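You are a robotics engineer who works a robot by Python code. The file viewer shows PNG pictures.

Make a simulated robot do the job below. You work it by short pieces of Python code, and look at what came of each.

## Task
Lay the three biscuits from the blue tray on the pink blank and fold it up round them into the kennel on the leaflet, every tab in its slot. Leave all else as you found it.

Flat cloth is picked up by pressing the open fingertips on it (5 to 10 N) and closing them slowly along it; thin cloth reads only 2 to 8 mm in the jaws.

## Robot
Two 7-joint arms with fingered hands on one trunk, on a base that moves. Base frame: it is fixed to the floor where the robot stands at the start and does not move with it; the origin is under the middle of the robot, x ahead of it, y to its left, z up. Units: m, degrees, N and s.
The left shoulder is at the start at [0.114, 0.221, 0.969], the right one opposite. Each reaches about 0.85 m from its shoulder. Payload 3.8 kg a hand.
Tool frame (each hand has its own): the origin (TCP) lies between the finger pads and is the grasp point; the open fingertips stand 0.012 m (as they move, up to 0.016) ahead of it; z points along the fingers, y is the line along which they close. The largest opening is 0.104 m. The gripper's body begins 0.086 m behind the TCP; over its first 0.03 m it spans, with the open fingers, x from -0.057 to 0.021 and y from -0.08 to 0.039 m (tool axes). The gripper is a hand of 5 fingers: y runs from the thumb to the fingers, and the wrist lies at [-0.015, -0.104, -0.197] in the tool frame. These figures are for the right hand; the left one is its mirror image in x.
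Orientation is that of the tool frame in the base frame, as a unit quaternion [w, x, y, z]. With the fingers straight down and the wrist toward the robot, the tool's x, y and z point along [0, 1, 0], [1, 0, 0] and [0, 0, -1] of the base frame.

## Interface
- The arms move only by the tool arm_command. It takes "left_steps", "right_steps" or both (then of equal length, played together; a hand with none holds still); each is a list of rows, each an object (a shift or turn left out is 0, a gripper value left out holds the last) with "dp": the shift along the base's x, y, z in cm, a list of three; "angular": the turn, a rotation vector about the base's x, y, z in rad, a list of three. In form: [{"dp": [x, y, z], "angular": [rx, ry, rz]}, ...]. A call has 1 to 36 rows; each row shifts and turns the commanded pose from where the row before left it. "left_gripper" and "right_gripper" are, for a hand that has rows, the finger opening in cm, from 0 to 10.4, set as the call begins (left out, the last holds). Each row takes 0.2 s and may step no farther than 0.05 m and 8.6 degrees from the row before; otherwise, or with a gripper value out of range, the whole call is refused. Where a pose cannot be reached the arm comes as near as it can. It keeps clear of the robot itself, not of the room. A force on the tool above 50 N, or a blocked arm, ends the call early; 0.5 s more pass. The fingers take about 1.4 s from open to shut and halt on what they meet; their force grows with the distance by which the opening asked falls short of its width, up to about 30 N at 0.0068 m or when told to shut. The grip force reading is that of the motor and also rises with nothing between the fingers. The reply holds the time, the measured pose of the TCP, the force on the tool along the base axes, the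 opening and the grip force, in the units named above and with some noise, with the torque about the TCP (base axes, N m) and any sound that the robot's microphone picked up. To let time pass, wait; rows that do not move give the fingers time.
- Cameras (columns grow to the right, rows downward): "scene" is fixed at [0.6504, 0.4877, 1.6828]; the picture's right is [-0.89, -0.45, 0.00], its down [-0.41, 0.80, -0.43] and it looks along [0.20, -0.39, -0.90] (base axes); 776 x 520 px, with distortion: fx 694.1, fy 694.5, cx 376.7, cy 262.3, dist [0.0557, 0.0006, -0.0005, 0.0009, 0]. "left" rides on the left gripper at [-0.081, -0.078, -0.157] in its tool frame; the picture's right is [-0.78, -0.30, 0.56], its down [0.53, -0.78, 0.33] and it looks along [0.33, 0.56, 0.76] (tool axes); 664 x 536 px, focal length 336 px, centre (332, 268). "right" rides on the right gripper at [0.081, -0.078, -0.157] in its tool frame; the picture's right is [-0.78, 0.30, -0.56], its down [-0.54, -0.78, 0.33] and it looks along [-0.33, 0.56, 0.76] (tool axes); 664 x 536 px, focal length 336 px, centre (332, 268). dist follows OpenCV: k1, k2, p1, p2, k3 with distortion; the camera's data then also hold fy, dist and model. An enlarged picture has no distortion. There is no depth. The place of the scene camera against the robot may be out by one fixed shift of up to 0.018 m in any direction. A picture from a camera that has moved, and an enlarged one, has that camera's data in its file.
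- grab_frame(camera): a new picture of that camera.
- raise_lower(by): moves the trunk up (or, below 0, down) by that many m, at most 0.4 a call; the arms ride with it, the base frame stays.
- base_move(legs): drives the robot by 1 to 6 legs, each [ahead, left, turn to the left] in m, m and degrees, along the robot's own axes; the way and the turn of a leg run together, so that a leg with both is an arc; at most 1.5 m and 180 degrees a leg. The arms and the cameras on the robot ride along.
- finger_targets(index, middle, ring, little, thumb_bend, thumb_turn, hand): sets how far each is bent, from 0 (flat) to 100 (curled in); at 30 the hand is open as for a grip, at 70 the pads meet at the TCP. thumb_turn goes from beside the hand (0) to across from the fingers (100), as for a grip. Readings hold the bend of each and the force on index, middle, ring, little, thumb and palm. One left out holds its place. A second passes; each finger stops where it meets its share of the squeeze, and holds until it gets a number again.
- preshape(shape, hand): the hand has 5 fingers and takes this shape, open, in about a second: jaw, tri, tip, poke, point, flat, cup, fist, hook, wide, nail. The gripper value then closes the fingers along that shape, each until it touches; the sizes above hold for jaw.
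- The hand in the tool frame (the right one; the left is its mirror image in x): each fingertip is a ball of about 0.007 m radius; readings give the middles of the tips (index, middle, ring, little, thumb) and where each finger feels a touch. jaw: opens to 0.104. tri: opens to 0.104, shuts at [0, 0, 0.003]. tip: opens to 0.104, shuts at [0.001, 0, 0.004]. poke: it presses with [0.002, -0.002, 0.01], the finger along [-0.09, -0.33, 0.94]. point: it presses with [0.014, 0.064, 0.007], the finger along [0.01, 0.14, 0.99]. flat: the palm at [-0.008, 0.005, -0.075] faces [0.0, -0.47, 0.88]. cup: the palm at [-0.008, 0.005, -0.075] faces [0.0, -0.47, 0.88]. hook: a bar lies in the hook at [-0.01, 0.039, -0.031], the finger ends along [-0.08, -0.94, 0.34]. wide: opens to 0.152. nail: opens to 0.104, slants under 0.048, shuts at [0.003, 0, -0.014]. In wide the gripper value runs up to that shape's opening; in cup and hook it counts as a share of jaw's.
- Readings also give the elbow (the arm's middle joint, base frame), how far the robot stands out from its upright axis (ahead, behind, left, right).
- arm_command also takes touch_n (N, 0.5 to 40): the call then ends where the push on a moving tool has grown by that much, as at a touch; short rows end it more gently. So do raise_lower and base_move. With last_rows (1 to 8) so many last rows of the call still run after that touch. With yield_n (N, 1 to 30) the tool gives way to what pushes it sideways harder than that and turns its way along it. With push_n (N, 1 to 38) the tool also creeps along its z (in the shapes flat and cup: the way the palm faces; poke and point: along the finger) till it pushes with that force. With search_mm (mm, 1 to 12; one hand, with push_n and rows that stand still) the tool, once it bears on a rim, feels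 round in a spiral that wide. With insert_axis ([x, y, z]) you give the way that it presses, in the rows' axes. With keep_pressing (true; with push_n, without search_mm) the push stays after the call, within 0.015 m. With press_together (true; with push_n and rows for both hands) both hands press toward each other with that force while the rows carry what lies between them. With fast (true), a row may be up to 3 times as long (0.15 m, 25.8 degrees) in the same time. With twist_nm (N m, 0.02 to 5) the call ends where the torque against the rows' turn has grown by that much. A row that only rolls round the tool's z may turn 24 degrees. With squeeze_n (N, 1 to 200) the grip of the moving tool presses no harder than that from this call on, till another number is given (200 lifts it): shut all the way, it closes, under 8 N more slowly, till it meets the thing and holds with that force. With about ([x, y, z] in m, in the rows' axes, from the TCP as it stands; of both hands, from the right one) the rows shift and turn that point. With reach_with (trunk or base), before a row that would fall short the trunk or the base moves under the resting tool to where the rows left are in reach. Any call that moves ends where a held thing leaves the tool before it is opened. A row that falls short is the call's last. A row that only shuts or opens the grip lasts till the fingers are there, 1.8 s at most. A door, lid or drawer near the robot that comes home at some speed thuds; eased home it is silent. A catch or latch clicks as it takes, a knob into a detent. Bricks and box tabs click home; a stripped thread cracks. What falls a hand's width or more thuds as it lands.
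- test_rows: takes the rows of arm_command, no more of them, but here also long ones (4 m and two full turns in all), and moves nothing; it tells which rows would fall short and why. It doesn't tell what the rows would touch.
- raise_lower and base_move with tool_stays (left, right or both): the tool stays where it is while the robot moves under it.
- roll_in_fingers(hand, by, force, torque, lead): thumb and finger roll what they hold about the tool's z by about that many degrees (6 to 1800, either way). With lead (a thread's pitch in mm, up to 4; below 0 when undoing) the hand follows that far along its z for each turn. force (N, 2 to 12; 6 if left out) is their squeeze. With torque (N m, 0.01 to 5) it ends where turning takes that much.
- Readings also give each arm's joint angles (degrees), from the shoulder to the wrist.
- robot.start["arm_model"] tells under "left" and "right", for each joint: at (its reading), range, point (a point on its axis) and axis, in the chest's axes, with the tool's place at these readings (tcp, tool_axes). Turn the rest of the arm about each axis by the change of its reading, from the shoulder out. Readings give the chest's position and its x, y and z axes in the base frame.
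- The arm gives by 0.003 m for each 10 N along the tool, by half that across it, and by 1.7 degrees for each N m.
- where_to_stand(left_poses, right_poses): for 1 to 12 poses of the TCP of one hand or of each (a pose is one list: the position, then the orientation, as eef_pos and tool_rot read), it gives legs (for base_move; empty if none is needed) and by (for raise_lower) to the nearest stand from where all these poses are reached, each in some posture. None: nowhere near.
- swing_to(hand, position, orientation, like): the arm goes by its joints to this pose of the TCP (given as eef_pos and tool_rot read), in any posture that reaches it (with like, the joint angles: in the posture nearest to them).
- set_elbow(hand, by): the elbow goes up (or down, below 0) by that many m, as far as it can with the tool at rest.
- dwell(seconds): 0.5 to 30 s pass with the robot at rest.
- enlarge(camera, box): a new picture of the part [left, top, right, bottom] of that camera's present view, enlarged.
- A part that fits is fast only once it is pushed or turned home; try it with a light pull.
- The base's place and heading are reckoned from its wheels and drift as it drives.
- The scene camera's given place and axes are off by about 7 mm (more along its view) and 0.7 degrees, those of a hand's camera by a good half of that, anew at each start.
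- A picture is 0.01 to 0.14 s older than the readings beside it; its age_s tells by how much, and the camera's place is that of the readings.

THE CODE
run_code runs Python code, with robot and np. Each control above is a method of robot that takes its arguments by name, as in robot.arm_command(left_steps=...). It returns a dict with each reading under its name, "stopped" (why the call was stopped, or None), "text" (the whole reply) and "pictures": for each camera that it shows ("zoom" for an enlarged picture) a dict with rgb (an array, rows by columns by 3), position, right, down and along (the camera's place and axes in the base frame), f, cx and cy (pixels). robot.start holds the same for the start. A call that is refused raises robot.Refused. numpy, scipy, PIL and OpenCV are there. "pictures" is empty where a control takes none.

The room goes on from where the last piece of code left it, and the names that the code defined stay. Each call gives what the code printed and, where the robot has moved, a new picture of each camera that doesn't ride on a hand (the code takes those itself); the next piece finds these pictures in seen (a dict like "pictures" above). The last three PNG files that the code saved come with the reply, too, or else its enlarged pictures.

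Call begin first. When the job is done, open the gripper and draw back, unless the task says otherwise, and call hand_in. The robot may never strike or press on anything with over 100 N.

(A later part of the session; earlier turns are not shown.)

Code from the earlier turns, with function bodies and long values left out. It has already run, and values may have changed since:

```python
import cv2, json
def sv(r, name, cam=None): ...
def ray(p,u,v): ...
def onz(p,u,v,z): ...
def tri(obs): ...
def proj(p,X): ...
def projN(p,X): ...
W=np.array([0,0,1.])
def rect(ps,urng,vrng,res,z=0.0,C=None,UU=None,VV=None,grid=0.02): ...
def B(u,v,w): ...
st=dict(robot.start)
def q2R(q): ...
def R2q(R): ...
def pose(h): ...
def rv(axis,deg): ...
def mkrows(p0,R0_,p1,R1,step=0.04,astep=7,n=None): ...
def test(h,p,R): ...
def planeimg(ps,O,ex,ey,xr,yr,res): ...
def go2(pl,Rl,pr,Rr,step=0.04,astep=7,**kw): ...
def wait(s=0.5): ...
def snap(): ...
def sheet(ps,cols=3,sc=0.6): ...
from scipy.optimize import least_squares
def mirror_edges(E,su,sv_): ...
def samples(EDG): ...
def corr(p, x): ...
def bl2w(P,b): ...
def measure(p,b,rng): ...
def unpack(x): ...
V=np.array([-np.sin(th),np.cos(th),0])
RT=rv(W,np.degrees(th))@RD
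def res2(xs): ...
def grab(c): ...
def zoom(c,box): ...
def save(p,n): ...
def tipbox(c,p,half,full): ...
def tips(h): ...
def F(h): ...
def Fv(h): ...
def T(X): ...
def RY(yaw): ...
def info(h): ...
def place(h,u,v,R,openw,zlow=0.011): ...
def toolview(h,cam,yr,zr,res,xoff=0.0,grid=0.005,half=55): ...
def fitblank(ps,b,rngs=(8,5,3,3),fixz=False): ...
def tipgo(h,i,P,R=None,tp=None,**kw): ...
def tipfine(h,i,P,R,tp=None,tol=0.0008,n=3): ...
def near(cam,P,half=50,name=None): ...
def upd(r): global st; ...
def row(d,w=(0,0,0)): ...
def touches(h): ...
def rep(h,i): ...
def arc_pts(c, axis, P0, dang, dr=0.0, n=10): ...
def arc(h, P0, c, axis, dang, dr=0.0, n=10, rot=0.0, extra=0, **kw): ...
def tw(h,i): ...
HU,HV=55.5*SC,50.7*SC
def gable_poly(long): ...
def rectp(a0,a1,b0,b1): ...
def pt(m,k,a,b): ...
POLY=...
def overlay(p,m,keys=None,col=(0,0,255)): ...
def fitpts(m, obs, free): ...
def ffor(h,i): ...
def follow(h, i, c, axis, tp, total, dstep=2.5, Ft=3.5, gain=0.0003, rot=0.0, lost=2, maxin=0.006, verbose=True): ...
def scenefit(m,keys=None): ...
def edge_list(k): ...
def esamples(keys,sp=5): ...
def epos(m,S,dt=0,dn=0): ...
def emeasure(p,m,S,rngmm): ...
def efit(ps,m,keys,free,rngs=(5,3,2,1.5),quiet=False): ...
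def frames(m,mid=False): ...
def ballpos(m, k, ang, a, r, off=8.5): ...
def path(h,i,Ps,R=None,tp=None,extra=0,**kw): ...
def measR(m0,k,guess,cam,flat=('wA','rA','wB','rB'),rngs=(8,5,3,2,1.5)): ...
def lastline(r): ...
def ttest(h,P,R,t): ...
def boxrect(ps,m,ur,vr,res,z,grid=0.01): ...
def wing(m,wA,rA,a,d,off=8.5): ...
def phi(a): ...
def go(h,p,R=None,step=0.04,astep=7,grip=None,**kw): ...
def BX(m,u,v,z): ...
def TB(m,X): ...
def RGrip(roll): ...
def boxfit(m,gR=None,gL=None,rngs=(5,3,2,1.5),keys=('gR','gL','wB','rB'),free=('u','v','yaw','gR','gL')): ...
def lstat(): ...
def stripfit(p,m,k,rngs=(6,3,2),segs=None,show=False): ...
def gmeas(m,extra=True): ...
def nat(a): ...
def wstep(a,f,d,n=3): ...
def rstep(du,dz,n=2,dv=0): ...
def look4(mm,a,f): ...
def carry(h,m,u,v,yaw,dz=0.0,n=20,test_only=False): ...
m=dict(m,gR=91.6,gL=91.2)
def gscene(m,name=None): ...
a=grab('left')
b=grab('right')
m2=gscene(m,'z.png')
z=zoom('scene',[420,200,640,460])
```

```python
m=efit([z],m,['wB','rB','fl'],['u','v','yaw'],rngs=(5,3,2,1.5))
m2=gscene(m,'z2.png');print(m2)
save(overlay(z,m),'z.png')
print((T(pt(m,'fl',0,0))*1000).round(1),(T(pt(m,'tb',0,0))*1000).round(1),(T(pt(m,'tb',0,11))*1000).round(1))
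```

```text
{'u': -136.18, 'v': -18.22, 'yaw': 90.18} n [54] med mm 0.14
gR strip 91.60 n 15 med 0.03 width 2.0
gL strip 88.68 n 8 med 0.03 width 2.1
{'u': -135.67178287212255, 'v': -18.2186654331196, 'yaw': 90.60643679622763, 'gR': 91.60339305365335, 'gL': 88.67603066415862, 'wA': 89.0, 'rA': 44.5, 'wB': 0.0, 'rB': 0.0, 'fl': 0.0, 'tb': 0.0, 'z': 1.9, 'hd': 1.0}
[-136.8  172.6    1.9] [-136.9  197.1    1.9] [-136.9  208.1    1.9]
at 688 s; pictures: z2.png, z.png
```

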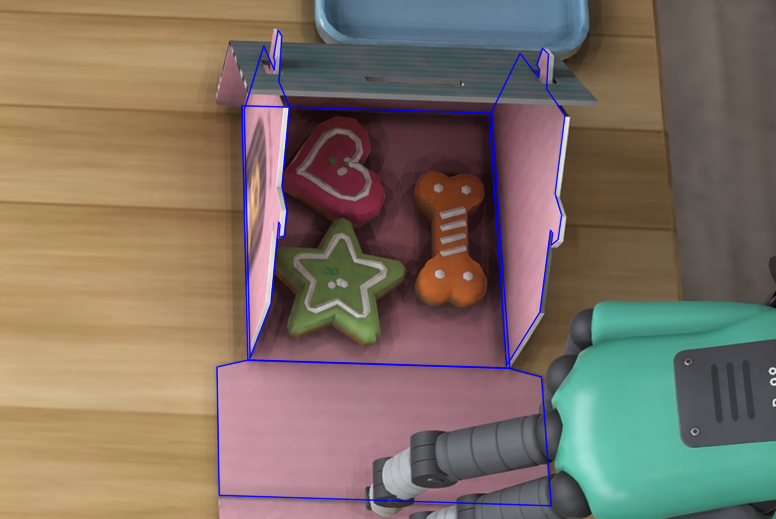

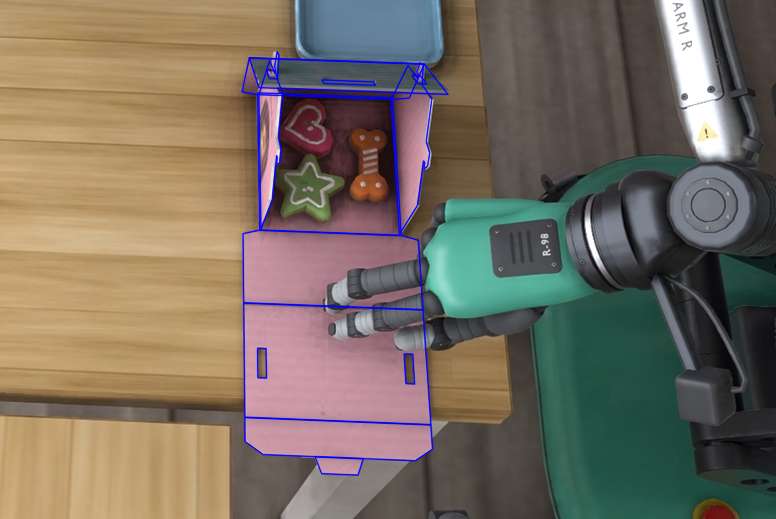

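```python
m.update(gR=91.6,gL=88.7)
p,R=pose('right')
go('right',p+W*0.03+V*0.025,R)
upd(robot.preshape(shape='jaw',hand='right'))
upd(robot.arm_command(right_steps=[{}]*3,right_gripper=4.5))
print(st['right_fingertips'])
print(test('right',B(-0.137,0.139,0.02),RT).split('\n')[0])
go('right',B(-0.137,0.139,0.025),RT)
print((T(tips('right'))*1000).round(1))
upd(robot.preshape(shape='point',hand='left'))
upd(robot.finger_targets(index=6,hand='left'));wait(1)
print(st['left_fingertips'],st['left_bend'])
tL=np.array(st['left_fingertips'][0])
for yaw in(-90,-80,-72,-60):
    for pit in(22,12):
        RL=rv(W,yaw)@rv(V,-pit)@RT
        print(yaw,pit,[ttest('left',B(-0.137,v,z),RL,tL)[:60] for v,z in((0.21,-0.01),(0.17,0.03))])
```

```text
[[0.0067, 0.0304, 0.0041], [-0.0109, 0.0297, 0.0043], [-0.027, 0.0299, 0.0008], [-0.0419, 0.0332, -0.0113], [0.0, -0.0301, 0.003]]
every row is in reach
[[-106.2  145.8   23.1]
 [-106.9  128.2   23. ]
 [-106.7  112.1   26.5]
 [-103.4   97.2   38.6]
 [-168.1  138.7   24.5]]
[[-0.0102, 0.09, -0.0167], [0.008, -0.0075, -0.058], [0.0243, -0.0102, -0.0618], [0.0377, -0.0107, -0.0656], [-0.0182, 0.0309, -0.0271]] [5.0, 100.0, 99.0, 99.0, 99.0, 87.0]
-90 22 ['every row is in reach', 'every row is in reach']
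-90 12 ['every row is in reach', 'every row is in reach']
-80 22 ['every row is in reach', 'every row is in reach']
-80 12 ['every row is in reach', 'every row is in reach']
-72 22 ['every row is in reach', 'every row is in reach']
-72 12 ['every row is in reach', 'every row is in reach']
-60 22 ['every row is in reach', 'every row is in reach']
-60 12 ['every row is in reach', 'every row is in reach']
at 697 s; pictures: scene
```

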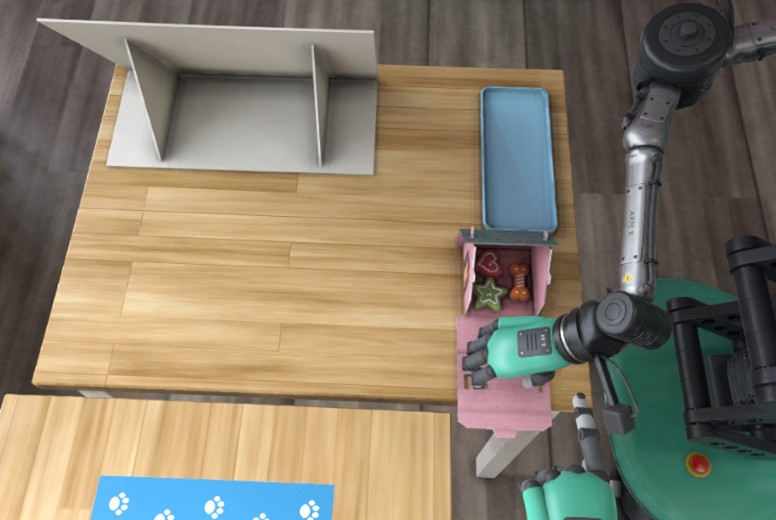

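```python
RL=rv(W,-72)@rv(V,-42)@RT
print([ttest('left',B(-0.137,v,z),RL,tL)[:80] for v,z in((0.24,0.1),(0.21,-0.01),(0.17,0.03))])
p,R=pose('left');go('left',p+V*0.06,R)
go('right',B(-0.137,0.139,0.016),RT)
r=upd(robot.arm_command(right_steps=[{}]*12,push_n=14,keep_pressing=True));info('right');print((T(tips('right'))*1000).round(1))
tipgo('left',0,B(-0.137,0.27,0.10),RL,tp=tL)
tipgo('left',0,B(-0.137,0.235,0.02),RL,tp=tL)
print(st['left_joint angles'],st['left_elbow']);rep('left',0)
save(grab('left'),'l.png');save(grab('right'),'r.png')
```

```text
['every row is in reach', 'every row is in reach', 'every row is in reach']
right tcp [-135.8  140.8   13.7] F [-0.7  1.1 12.9] w 0.043 ff [2.5, 5.1, 0.0, 0.0, 5.9, 0.0] t 700.9
[[-109.1  146.8   11.5]
 [-108.   130.8   10.7]
 [-105.9  113.9   12.8]
 [-102.5   99.    24.9]
 [-162.9  140.7   12. ]]
[35.9, 43.7, -24.3, 52.6, 133.3, -80.0, -107.6] [0.1767, 0.2857, 0.8865]
left tip [-135.2  235.3   19.3] F [-0.   0.1 -0.2] ff [0.0, 0.0, 0.0, 0.0, 0.0, 0.1] touch []
at 704 s; pictures: scene, l.png, r.png
```

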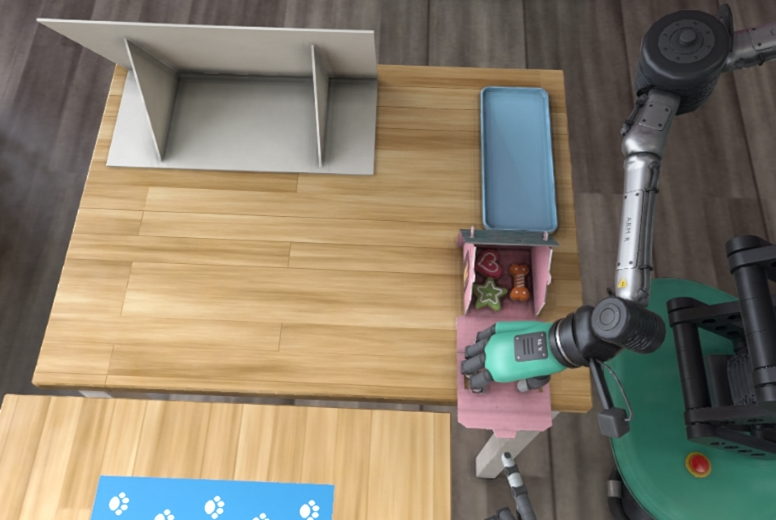

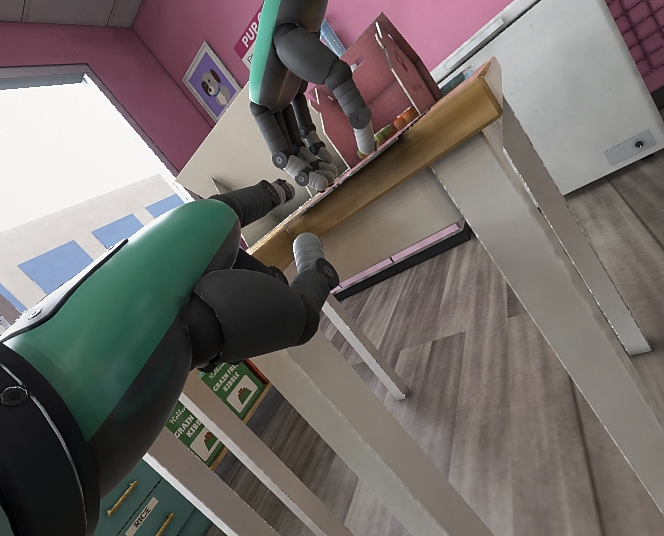

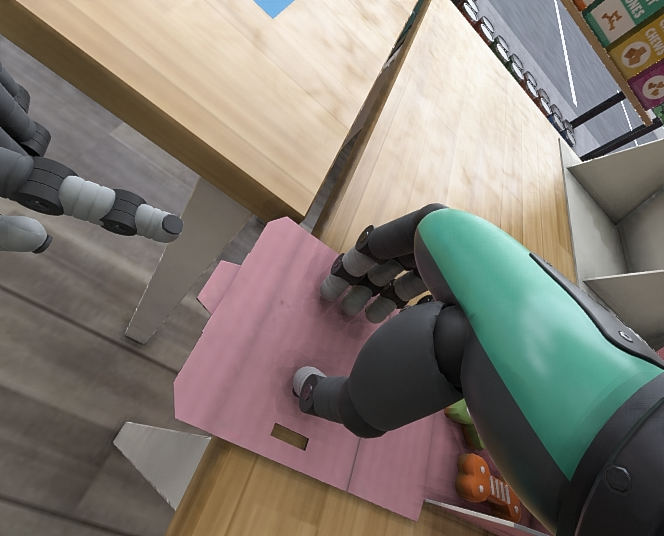

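```python
zr=near('right',pt(m,'tb',0,0),70)
zs=near('scene',pt(m,'tb',0,0),70)
m=efit([zr,zs],m,['rB','fl'],['u','v','yaw'],rngs=(4,3,2,1.5))
save(zr,'r0.png');save(overlay(zr,m,['rB','fl','tb']),'r.png');save(overlay(zs,m,['rB','fl','tb']),'s.png')
```

```text
{'u': -136.09, 'v': -17.89, 'yaw': 90.27} n [2, 34] med mm 0.10
at 704 s; pictures: r0.png, r.png, s.png
```

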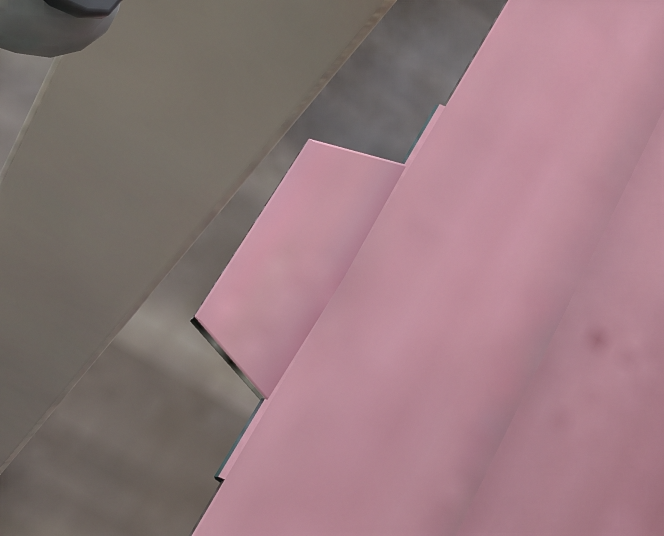

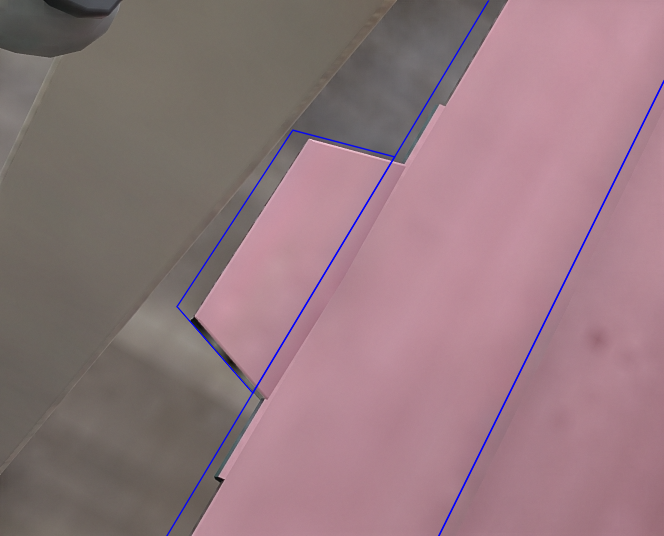

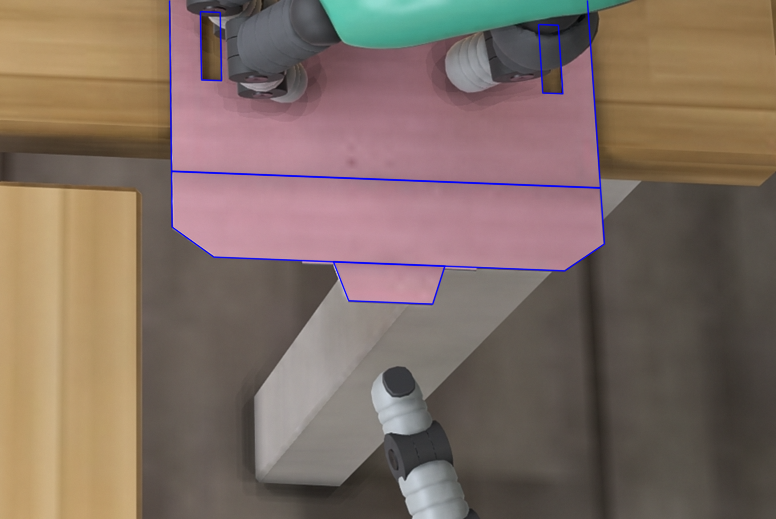

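```python
H=T(pt(m,'fl',0,0))*1000;print(H)
def Lp(dv,z,du=0): return B((H[0]+du)/1000,(H[1]+dv)/1000,z/1000)
tipgo('left',0,Lp(60,-13),RL,tp=tL)
tipgo('left',0,Lp(37,-13),RL,tp=tL,step=0.01);rep('left',0)
for dv,z in((37,-7),(37,-3),(36.5,1),(36,4)):
    path('left',0,[Lp(dv,z)],RL,tp=tL,extra=1);rep('left',0)
zr=near('right',pt(m,'tb',0,0),100);zl=near('left',pt(m,'tb',0,0),70)
save(zr,'r.png');save(zl,'l.png')
```

```text
[-136.9913  172.9003    1.9   ]
left tip [-135.8  209.7  -13.1] F [0.4 0.9 1.1] ff [0.0, 0.1, 0.0, 0.0, 0.0, 0.0] touch []
left tip [-138.6  210.    -6.7] F [ 0.3 -0.3  0.7] ff [0.1, 0.0, 0.0, 0.0, 0.0, 0.0] touch []
left tip [-136.8  209.2    1.6] F [ 0.9 -0.3 -1.6] ff [0.9, 0.0, 0.0, 0.0, 0.0, 0.1] touch [[-138.2, 206.4, 6.8]]
left tip [-137.6  210.5    0.6] F [-0.3 -0.3 -1.2] ff [0.9, 0.1, 0.1, 0.1, 0.0, 0.1] touch [[-139.3, 208.5, 7.5]]
left tip [-137.8  211.     0.5] F [ 0.1  0.9 -1.5] ff [0.8, 0.0, 0.0, 0.0, 0.1, 0.0] touch [[-137.4, 207.6, 6.2]]
at 710 s; pictures: scene, r.png, l.png
```

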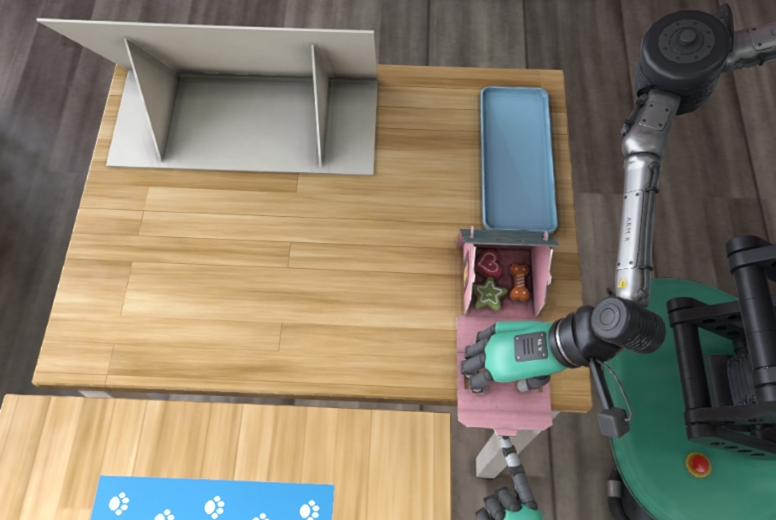

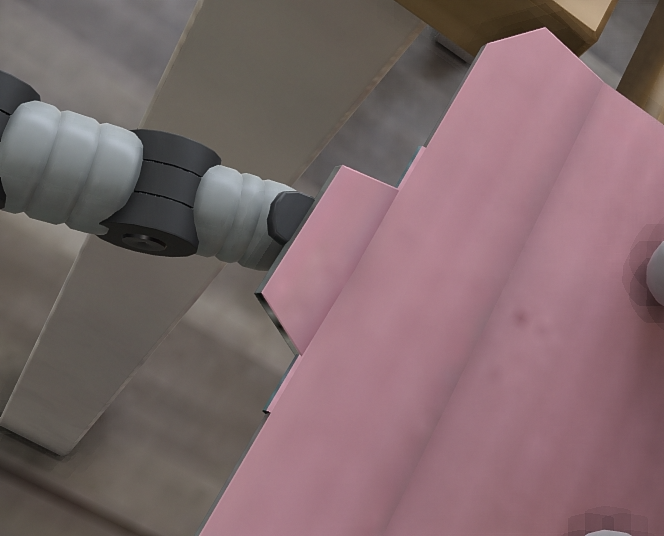

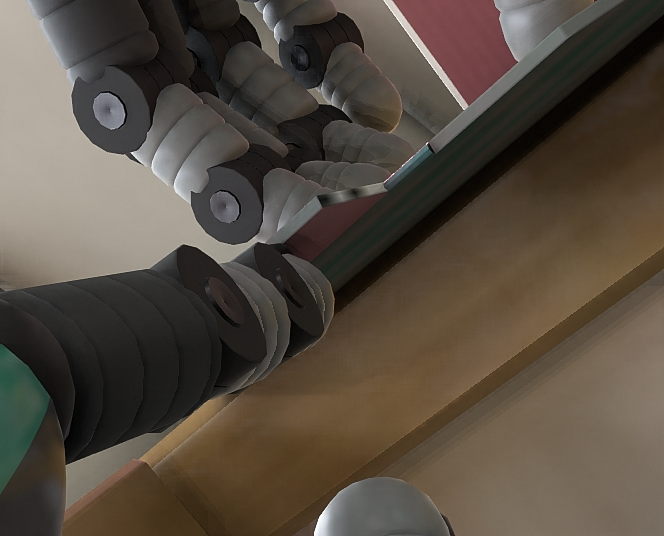

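```python
def lrel(steps,extra=1):
    rows=[row((V*dv+W*dz)/1000) for dv,dz in steps]+[{}]*extra
    r=upd(robot.arm_command(left_steps=rows))
    t=T(tips('left')[0])*1000;c=tw('left',0)
    print('ball dv %.1f z %.1f du %.1f'%(t[1]-H[1],t[2],t[0]-H[0]),'f',ffor('left',0),'touch',None if c is None else (T(c)*1000-[H[0],H[1],0]).round(1),'R',st['right_finger forces'],'bend',st['left_bend'][0]);return r
lrel([(-0.5,2),(-0.6,2)])
lrel([(-0.7,2),(-0.9,2)])
lrel([(-1.2,1.6),(-1.5,1.3)])
lrel([(-1.7,1.0),(-1.8,0.6)])
zr=near('right',pt(m,'tb',0,0),100);zl=near('left',pt(m,'tb',0,0),70)
save(zr,'r.png');save(zl,'l.png')
```

```text
ball dv 37.3 z 7.7 du -0.1 f 1.7 touch [-3.  28.2 11.7] R [1.0, 3.6, 0.0, 0.0, 9.6, 0.0] bend 5.0
ball dv 34.0 z 10.2 du -0.8 f 1.9 touch [-3.3 26.4 15. ] R [1.0, 3.6, 0.0, 0.1, 9.6, 0.0] bend 5.0
ball dv 32.9 z 14.8 du -1.6 f 1.9 touch [-3.9 25.5 20.5] R [0.9, 3.6, 0.0, 0.0, 9.7, 0.0] bend 4.0
ball dv 27.8 z 23.4 du -2.4 f 1.6 touch [-1.4 22.4 25.6] R [0.9, 3.3, 0.0, 0.0, 9.6, 0.0] bend 0.0
at 714 s; pictures: scene, r.png, l.png
```

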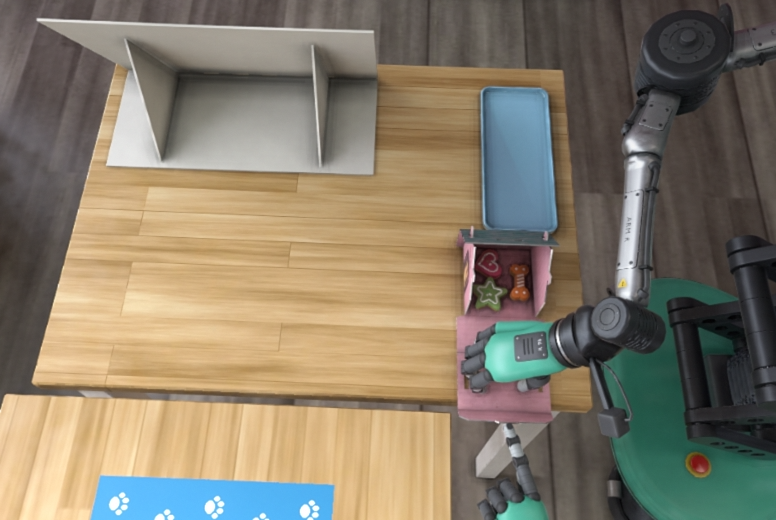

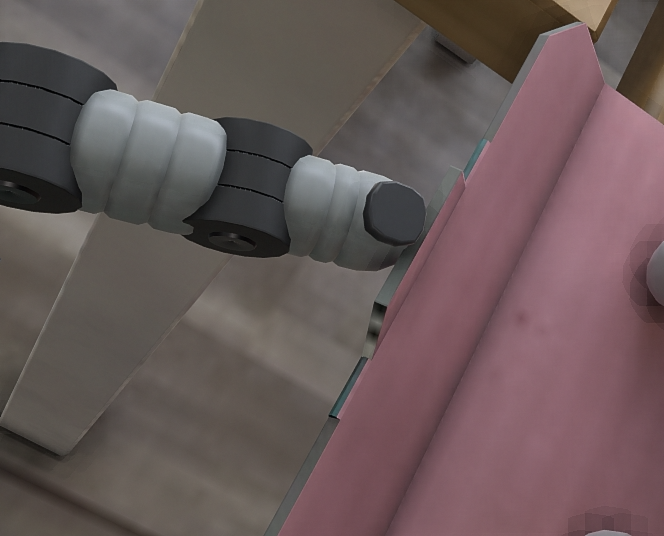

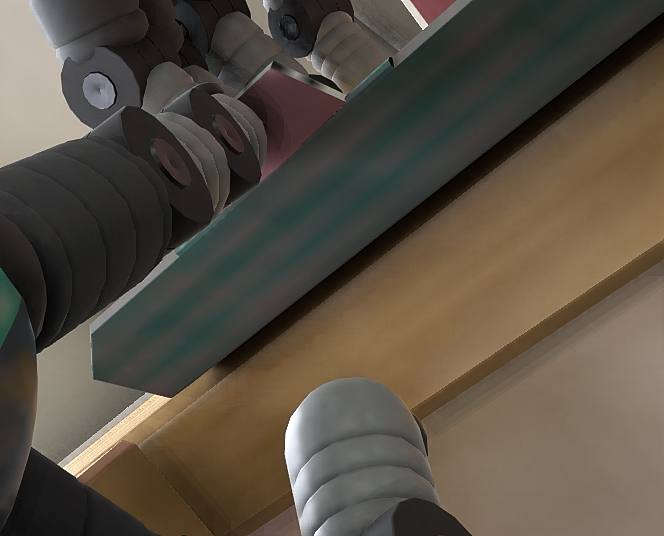

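```python
def ballnow():
    t=T(tips('left')[0])*1000;return np.array([t[1]-H[1],t[2]])
def lto(pts,extra=1):
    b=ballnow();s=[]
    for q in pts: q=np.array(q,float);s.append(tuple(q-b));b=q
    return lrel(s,extra)
def pol(r,a): return (r*np.cos(np.radians(a)),0.9+r*np.sin(np.radians(a)))
lto([pol(36,a) for a in(44,49,54)])
lto([pol(36.3,a) for a in(59,64,69)])
lto([pol(36.5,a) for a in(74,79,84)])
zr=near('right',pt(m,'fl',0,0)+W*0.02,100);zl=near('left',pt(m,'fl',0,0)+W*0.02,70)
save(zr,'r.png');save(zl,'l.png')
```

```text
ball dv 19.0 z 35.1 du -5.0 f 0.0 touch None R [0.8, 3.6, 0.1, 0.0, 9.5, 0.0] bend 0.0
ball dv 14.2 z 35.3 du -4.0 f 0.0 touch None R [0.8, 3.7, 0.0, 0.0, 9.6, 0.0] bend 0.0
ball dv 3.3 z 37.1 du -4.3 f 0.0 touch None R [0.8, 3.5, 0.0, 0.1, 9.7, 0.0] bend 0.0
at 717 s; pictures: scene, r.png, l.png
```

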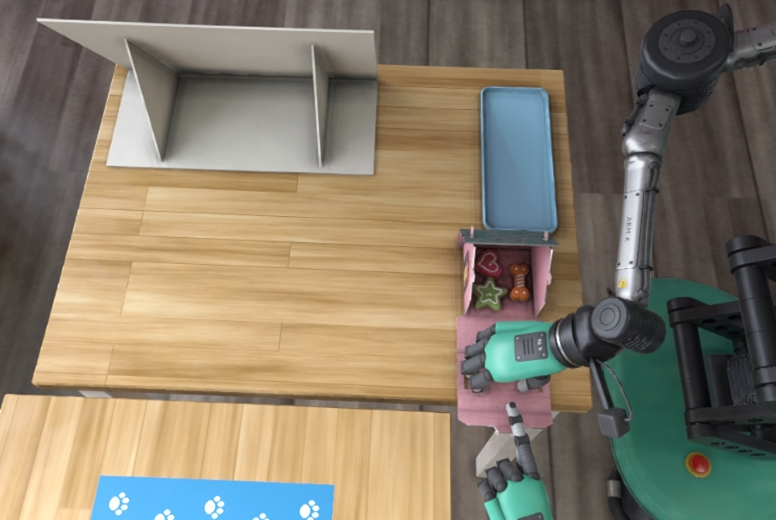

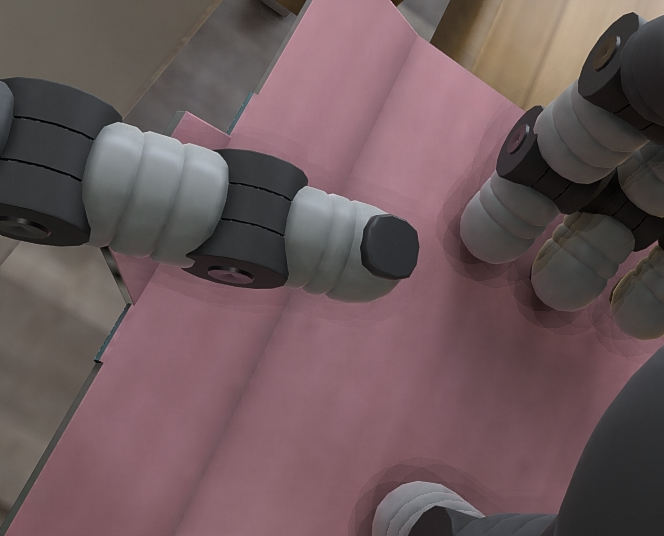

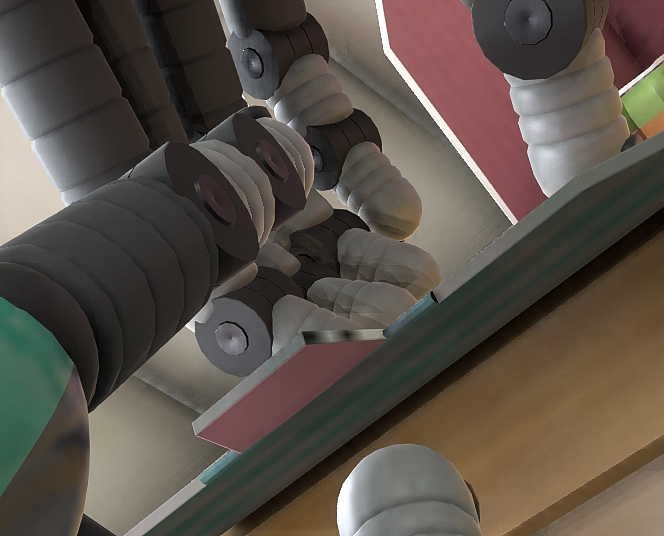

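```python
def opt(m,k,a,b,s):
    # s=+1 inner face, -1 outer face
    o,e1,e2=frames(m,mid=True)[k];o2=frames(m)[k][0];return o+s*(o2-o)+e1*a/1000+e2*b/1000
def fit2(m,obs,free,shift=True):
    m=dict(m);pics=list({id(o[0]):o[0] for o in obs})
    def rs(y):
        mm=dict(m,**dict(zip(free,y)));r=[]
        for p,k,a,b,s,px,py in obs:
            j=pics.index(id(p));X=opt(mm,k,a,b,s);sh=y[len(free)+2*j:len(free)+2*j+2] if shift else 0
            r+=list((proj(p,X)-[px,py])*((X-p['position'])@p['along'])/p['f']*1000-sh)
        return r+list(0.15*np.array(y[len(free):]))
    s=least_squares(rs,[m[k] for k in free]+[0,0]*(len(pics) if shift else 0));m.update(zip(free,map(float,s.x)))
    print({k:round(m[k],1) for k in free},'shift',s.x[len(free):].round(1),'res mm',np.round(s.fun,1));return m
print((T(pt(m,'fl',62,0))*1000).round(1))
mm=fit2(dict(m,fl=20,tb=20),[(zr,'tb',-12,11,1,186,112),(zr,'tb',-16,0,1,229,135),(zr,'tb',16,0,1,134,304),(zr,'fl',-62.4,0,1,416,37),(zl,'tb',12,11,-1,304,343),(zl,'tb',-12,11,-1,196,435),(zl,'tb',16,0,-1,385,340)],['fl','tb'])
save(overlay(zr,mm,['rB','fl','tb']),'r.png');save(overlay(zl,mm,['rB','fl','tb']),'l.png')
print(st['left_fingertips'][0],st['left_bend'])
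```

```text
[-199.   172.6    1.9]
{'fl': 22.8, 'tb': 12.2} shift [-0.7 -0.9 -0.6 -0.1] res mm [-0.3 -0.4  0.4  0.3 -0.2  0.5  0.  -0.4 -0.1  0.1 -0.5 -0.1  0.5  0.1 -0.1 -0.1 -0.1 -0. ]
[-0.0145, 0.0977, -0.0257] [0.0, 100.0, 99.0, 99.0, 99.0, 87.0]
at 717 s; pictures: r.png, l.png
```

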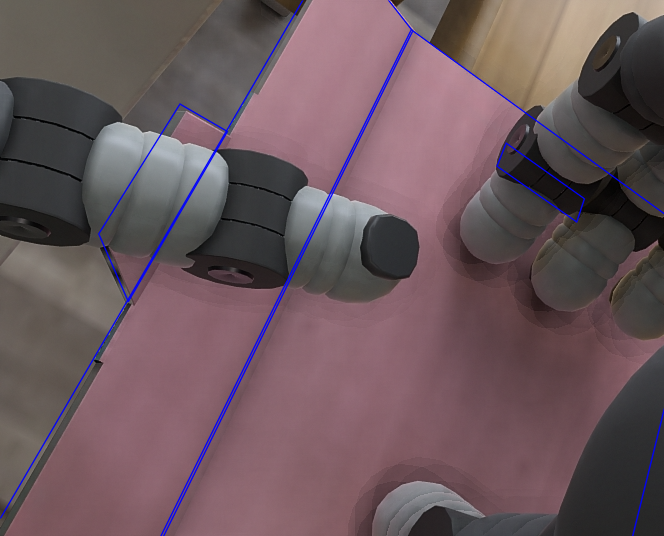

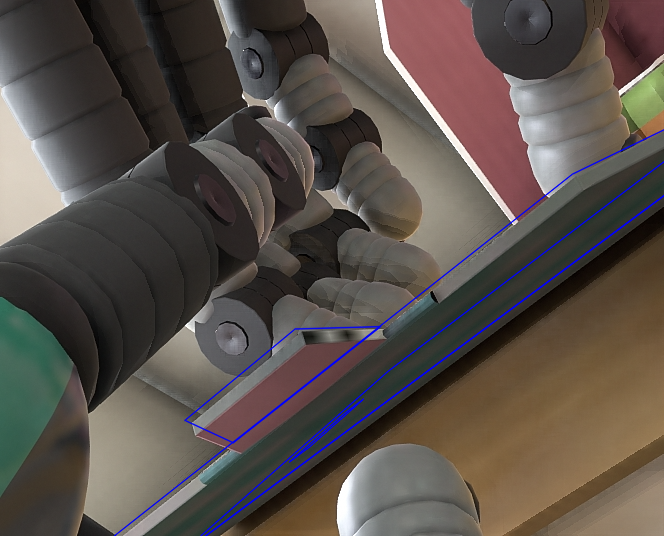

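```python
m.update(fl=22.8,tb=12.2)
upd(robot.finger_targets(index=0,hand='left'));wait(0.5)
tL=np.array(st['left_fingertips'][0]);print(tL)
RL=rv(W,-76)@rv(V,-34)@RT
tipgo('left',0,Lp(52,38),RL,tp=tL,step=0.02)
tipgo('left',0,Lp(52,-1),RL,tp=tL,step=0.02)
path('left',0,[Lp(dv,-1) for dv in(44,36,30,26,23)],RL,tp=tL,extra=1);lrel([(0,0)])
for A in((8,16,24),(32,40,48),(56,62,68),(73,77,80)):
    lto([pol(21.5,a) for a in A])
zr=near('right',pt(m,'fl',0,0)+W*0.02,100);zl=near('left',pt(m,'fl',0,0)+W*0.02,70)
save(zr,'r.png');save(zl,'l.png')
```

```text
[-0.0125  0.0957 -0.0251]
ball dv 24.9 z -2.8 du 3.0 f 0.0 touch None R [0.9, 3.6, 0.0, 0.0, 9.6, 0.0] bend 0.0
ball dv 19.0 z 6.1 du 3.1 f 2.7 touch [ 0.9 11.2 10.4] R [1.1, 3.5, 0.0, 0.0, 9.6, 0.0] bend 0.0
ball dv 13.6 z 21.4 du 2.4 f 3.6 touch [ 0.3  7.7 25.5] R [1.0, 3.5, 0.1, 0.1, 9.8, 0.0] bend 0.0
ball dv 8.6 z 21.7 du 2.2 f 4.3 touch [ 0.2  1.4 25.6] R [1.2, 3.6, 0.0, 0.1, 9.8, 0.0] bend 0.0
ball dv 4.7 z 20.2 du 2.9 f 5.3 touch [ 0.8 -2.  24. ] R [1.1, 3.5, 0.0, 0.0, 10.1, 0.0] bend 0.0
at 726 s; pictures: scene, r.png, l.png
```

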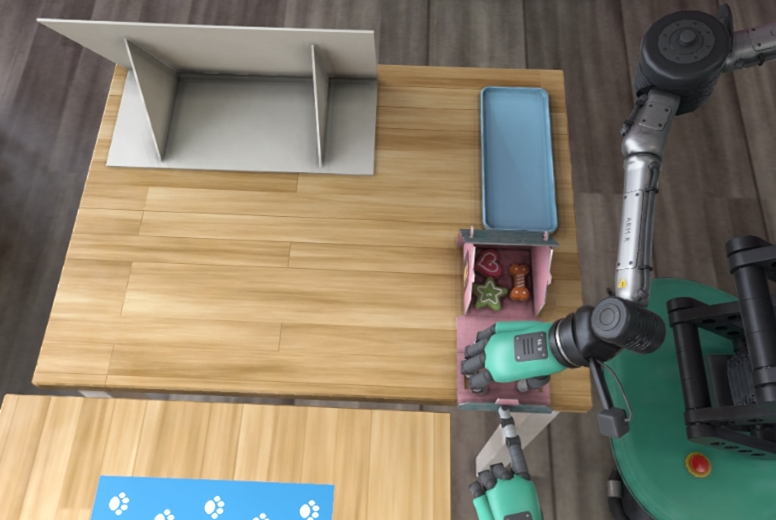

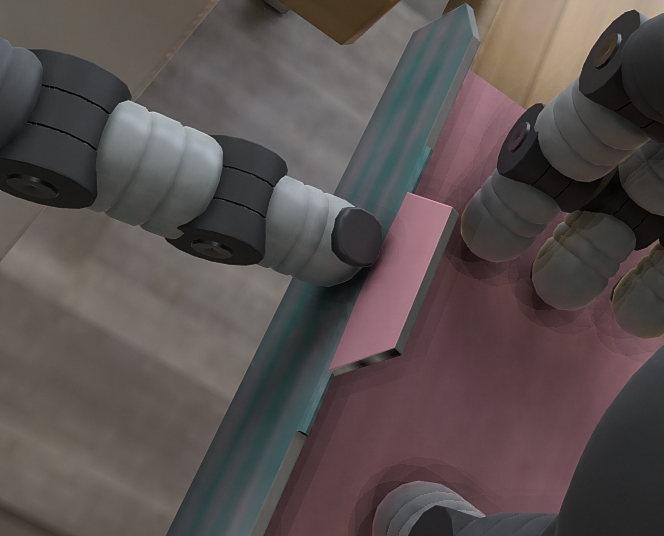

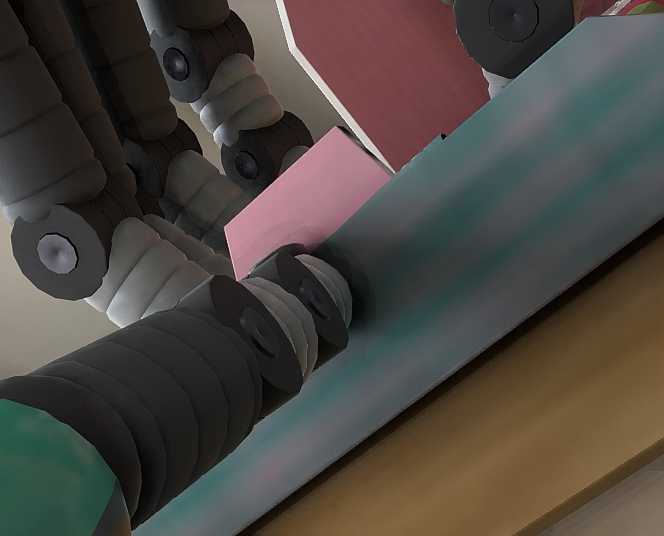

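```python
mm=fit2(dict(m,fl=100,tb=12),[(zr,'tb',-12,11,-1,452,206),(zr,'tb',12,11,-1,396,347),(zr,'tb',-16,0,-1,408,193),(zr,'tb',16,0,-1,331,369),(zr,'fl',-62.4,16.3,-1,415,32),(zr,'fl',-50.4,24.5,-1,467,4),(zl,'tb',12,11,-1,337,127),(zl,'tb',-12,11,-1,224,229),(zl,'tb',16,0,-1,390,176),(zl,'fl',50.4,24.5,-1,585,17)],['fl','tb'])
lto([pol(21.5,a) for a in(70,62,54,46,38)])
lto([(28,16)])
zr=near('right',pt(m,'fl',0,0)+W*0.02,100);zl=near('left',pt(m,'fl',0,0)+W*0.02,70)
m.update(fl=75)
save(overlay(zr,m,['rB','fl','tb']),'r.png');save(overlay(zl,m,['rB','fl','tb']),'l.png')
```

```text
{'fl': 103.5, 'tb': 18.5} shift [ 1.8  0.5  2.2 -0.9] res mm [-0.9  0.9 -1.1  0.6 -2.1 -0.6 -2.5  0.   7.2 -6.1 -0.5  5.1  0.2 -0.1  0.5 -0.4 -0.1  0.3 -0.5  0.1  0.3  0.1  0.3 -0.1]
ball dv 16.8 z 18.2 du 4.3 f 5.2 touch [ 0.9  9.6 23.5] R [0.7, 3.1, 0.2, 0.0, 9.4, 0.0] bend 0.0
ball dv 27.2 z 13.6 du 2.1 f 0.0 touch None R [0.8, 3.4, 0.0, 0.0, 9.7, 0.0] bend 0.0
at 729 s; pictures: scene, r.png, l.png
```

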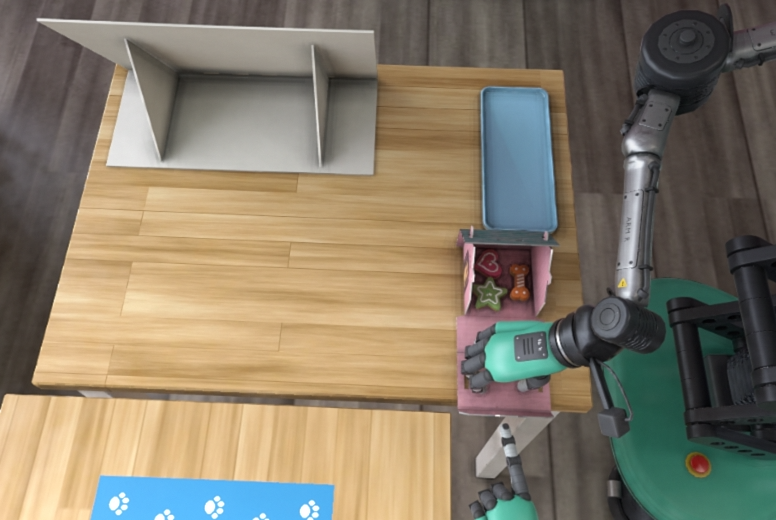

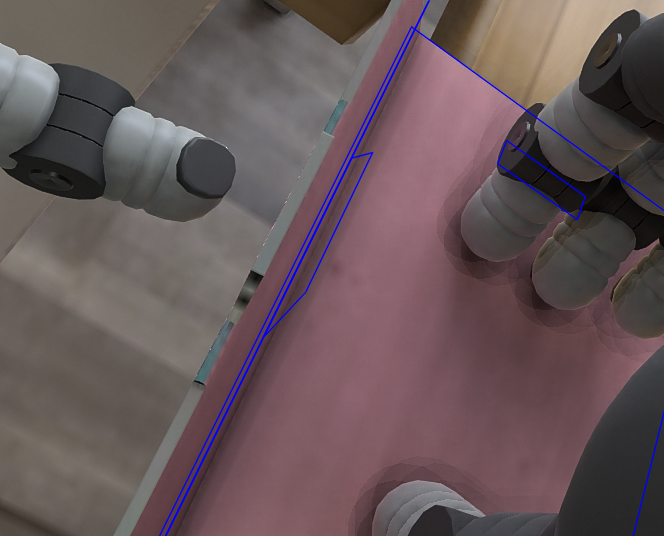

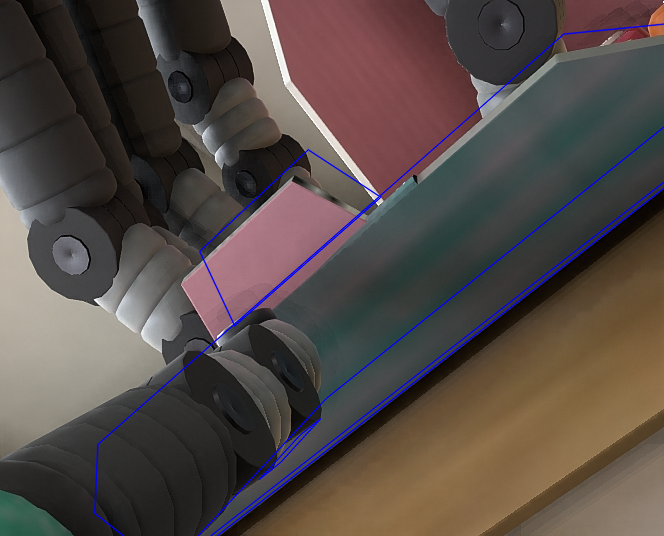

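```python
mm=fit2(dict(m,fl=60,tb=12),[(zr,'tb',12,11,-1,250,270),(zr,'tb',12,11,1,264,277),(zr,'tb',-12,11,1,335,137),(zr,'fl',25,24.5,1,203,386),(zl,'tb',12,11,-1,291,180),(zl,'tb',-12,11,-1,182,284),(zl,'tb',16,0,-1,368,221),(zl,'fl',50.4,24.5,-1,556,55)],['fl','tb'])
save(overlay(zr,mm,['rB','fl','tb']),'r.png');save(overlay(zl,mm,['rB','fl','tb']),'l.png')
zs=near('scene',pt(m,'fl',0,0)+W*0.02,70);save(overlay(zs,mm,['rB','fl','tb']),'s.png')
```

```text
{'fl': 64.7, 'tb': 12.6} shift [-0.2 -0.7  0.8 -0.2] res mm [-0.1 -0.  -0.1 -0.1 -0.1  0.1  0.3  0.   0.  -0.2 -0.2 -0.5  0.1  0.   0.1  0.6 -0.  -0.1  0.1 -0. ]
at 729 s; pictures: r.png, l.png, s.png
```

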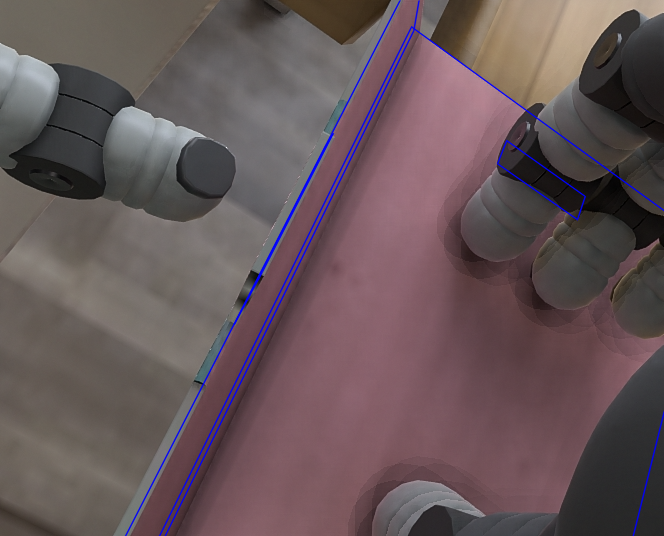

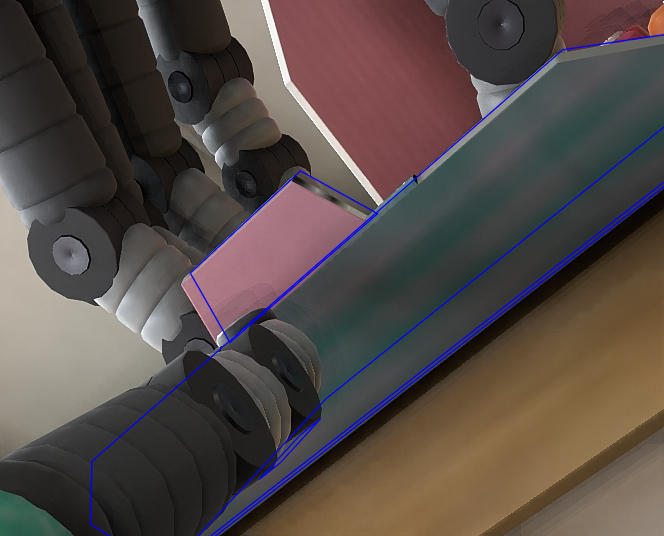

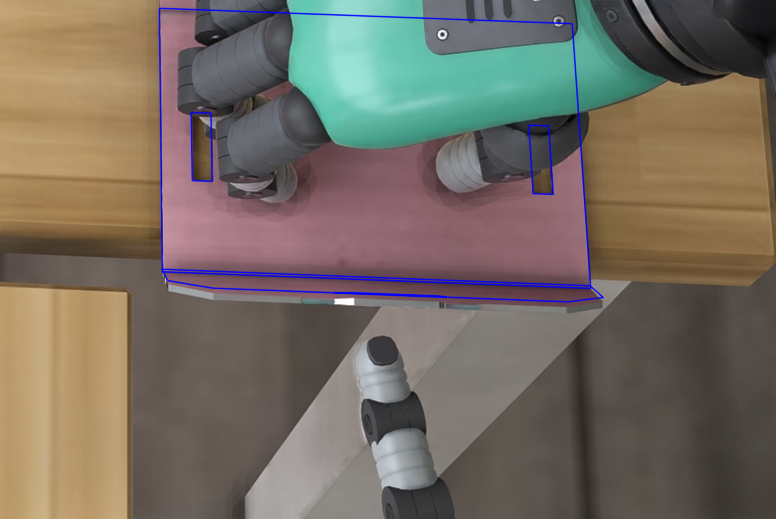

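```python
m.update(fl=64,tb=12.6)
tipgo('left',0,Lp(50,20),RL,tp=tL,step=0.02)
tipgo('left',0,Lp(50,50),RL,tp=tL,step=0.02)
RL2=rv(W,-90)@rv(V,-2)@RT
print([ttest('left',Lp(*q),RL2,tL) for q in((40,55),(-3,29))])
tipgo('left',0,Lp(40,55),RL2,tp=tL,step=0.02)
tL=np.array(st['left_fingertips'][0]);print(tL)
path('left',0,[Lp(34,51),Lp(28,47),Lp(23,43)],RL2,tp=tL,extra=1);lrel([(0,0)])
lto([(20,41),(17.5,39.8)])
lto([(14,39.8),(10.5,40)])
lto([(7,39.8),(4,39)])
zr=near('right',pt(m,'fl',0,0)+W*0.02,100);zl=near('left',pt(m,'fl',0,0)+W*0.02,70)
save(zr,'r.png');save(zl,'l.png')
```

```text
['every row is in reach', 'every row is in reach']
[-0.0124  0.0987 -0.0259]
ball dv 24.4 z 45.4 du 1.5 f 0.0 touch None R [1.0, 3.5, 0.1, 0.0, 9.7, 0.0] bend 0.0
ball dv 17.8 z 38.0 du 0.3 f 0.0 touch None R [0.9, 3.4, 0.0, 0.1, 9.6, 0.0] bend 0.0
ball dv 7.3 z 41.3 du 0.9 f 0.0 touch None R [0.9, 3.5, 0.0, 0.1, 9.6, 0.0] bend 0.0
ball dv 6.8 z 39.5 du 1.9 f 0.0 touch None R [1.0, 3.6, 0.0, 0.0, 9.4, 0.0] bend 0.0
at 736 s; pictures: scene, r.png, l.png
```

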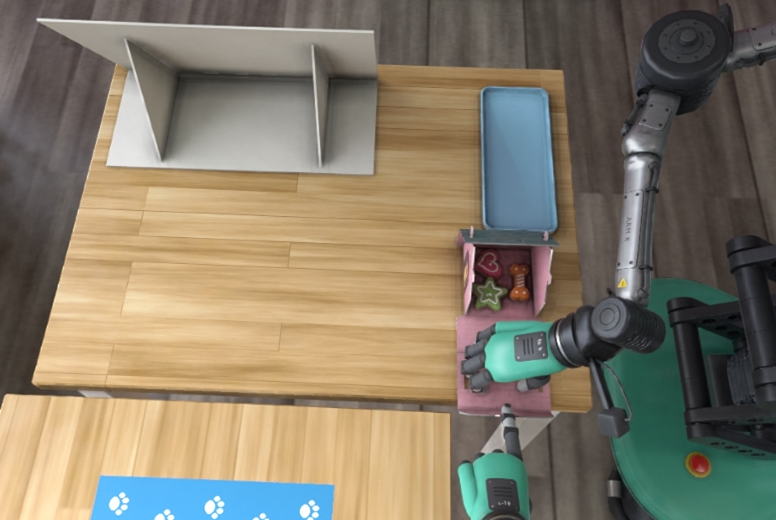

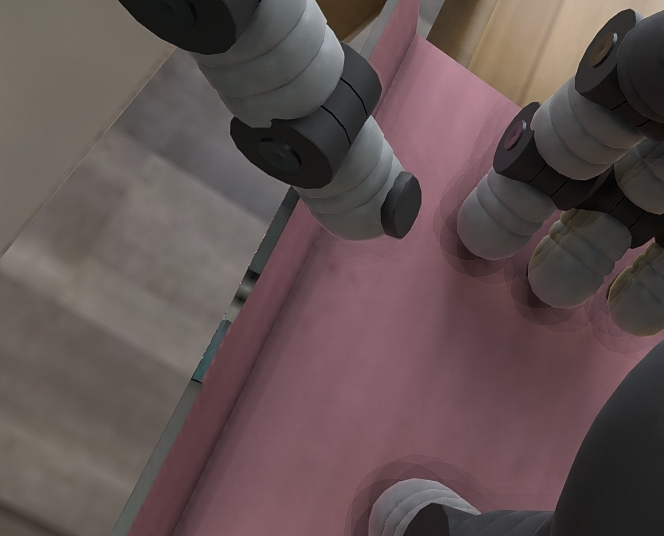

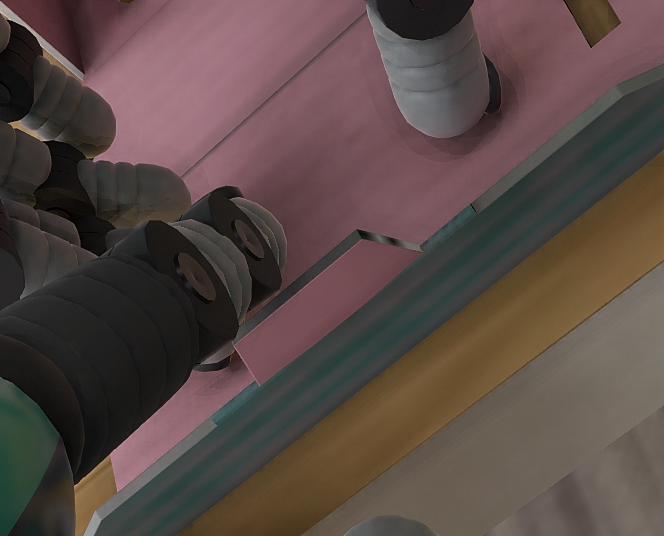

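```python
ts=[];ps=[]
for k in range(6):
    wait(0.5);ts.append(st['left_fingertips'][0]);ps.append(T(pose('left')[0])*1000)
print(np.array(ts));print(np.array(ps).round(1))
tL=np.mean(ts,0)
p,R=pose('left');Xb=p+R@tL;print(T(Xb)*1000-[H[0],H[1],0])
def circ(p,X,r=0.007,im=None,col=(255,0,0)):
    im=p['rgb'].copy() if im is None else im
    c=proj(p,X);rr=r*p['f']/((X-p['position'])@p['along'])
    cv2.circle(im,(int(c[0]*16),int(c[1]*16)),int(rr*16),col,1,cv2.LINE_AA,4);return im
zr=near('right',pt(m,'fl',0,0)+W*0.02,100);zl=near('left',pt(m,'fl',0,0)+W*0.02,70);zs=near('scene',pt(m,'fl',0,0)+W*0.02,50)
for z_,n in((zr,'r.png'),(zl,'l.png'),(zs,'s.png')): save(circ(z_,Xb,im=overlay(z_,m,['rB','fl','tb'])),n)
```

```text
[[-0.0124  0.0987 -0.0259]
 [-0.0124  0.0987 -0.0259]
 [-0.0124  0.0987 -0.0259]
 [-0.0124  0.0987 -0.0259]
 [-0.0124  0.0987 -0.0259]
 [-0.0124  0.0987 -0.0259]]
[[-122.9  277.3    9.8]
 [-123.   277.4    9.8]
 [-123.   277.4    9.8]
 [-123.   277.4    9.8]
 [-123.   277.4    9.8]
 [-123.   277.4    9.8]]
[ 1.7652  6.8836 39.48  ]
at 739 s; pictures: scene, r.png, l.png, s.png
```

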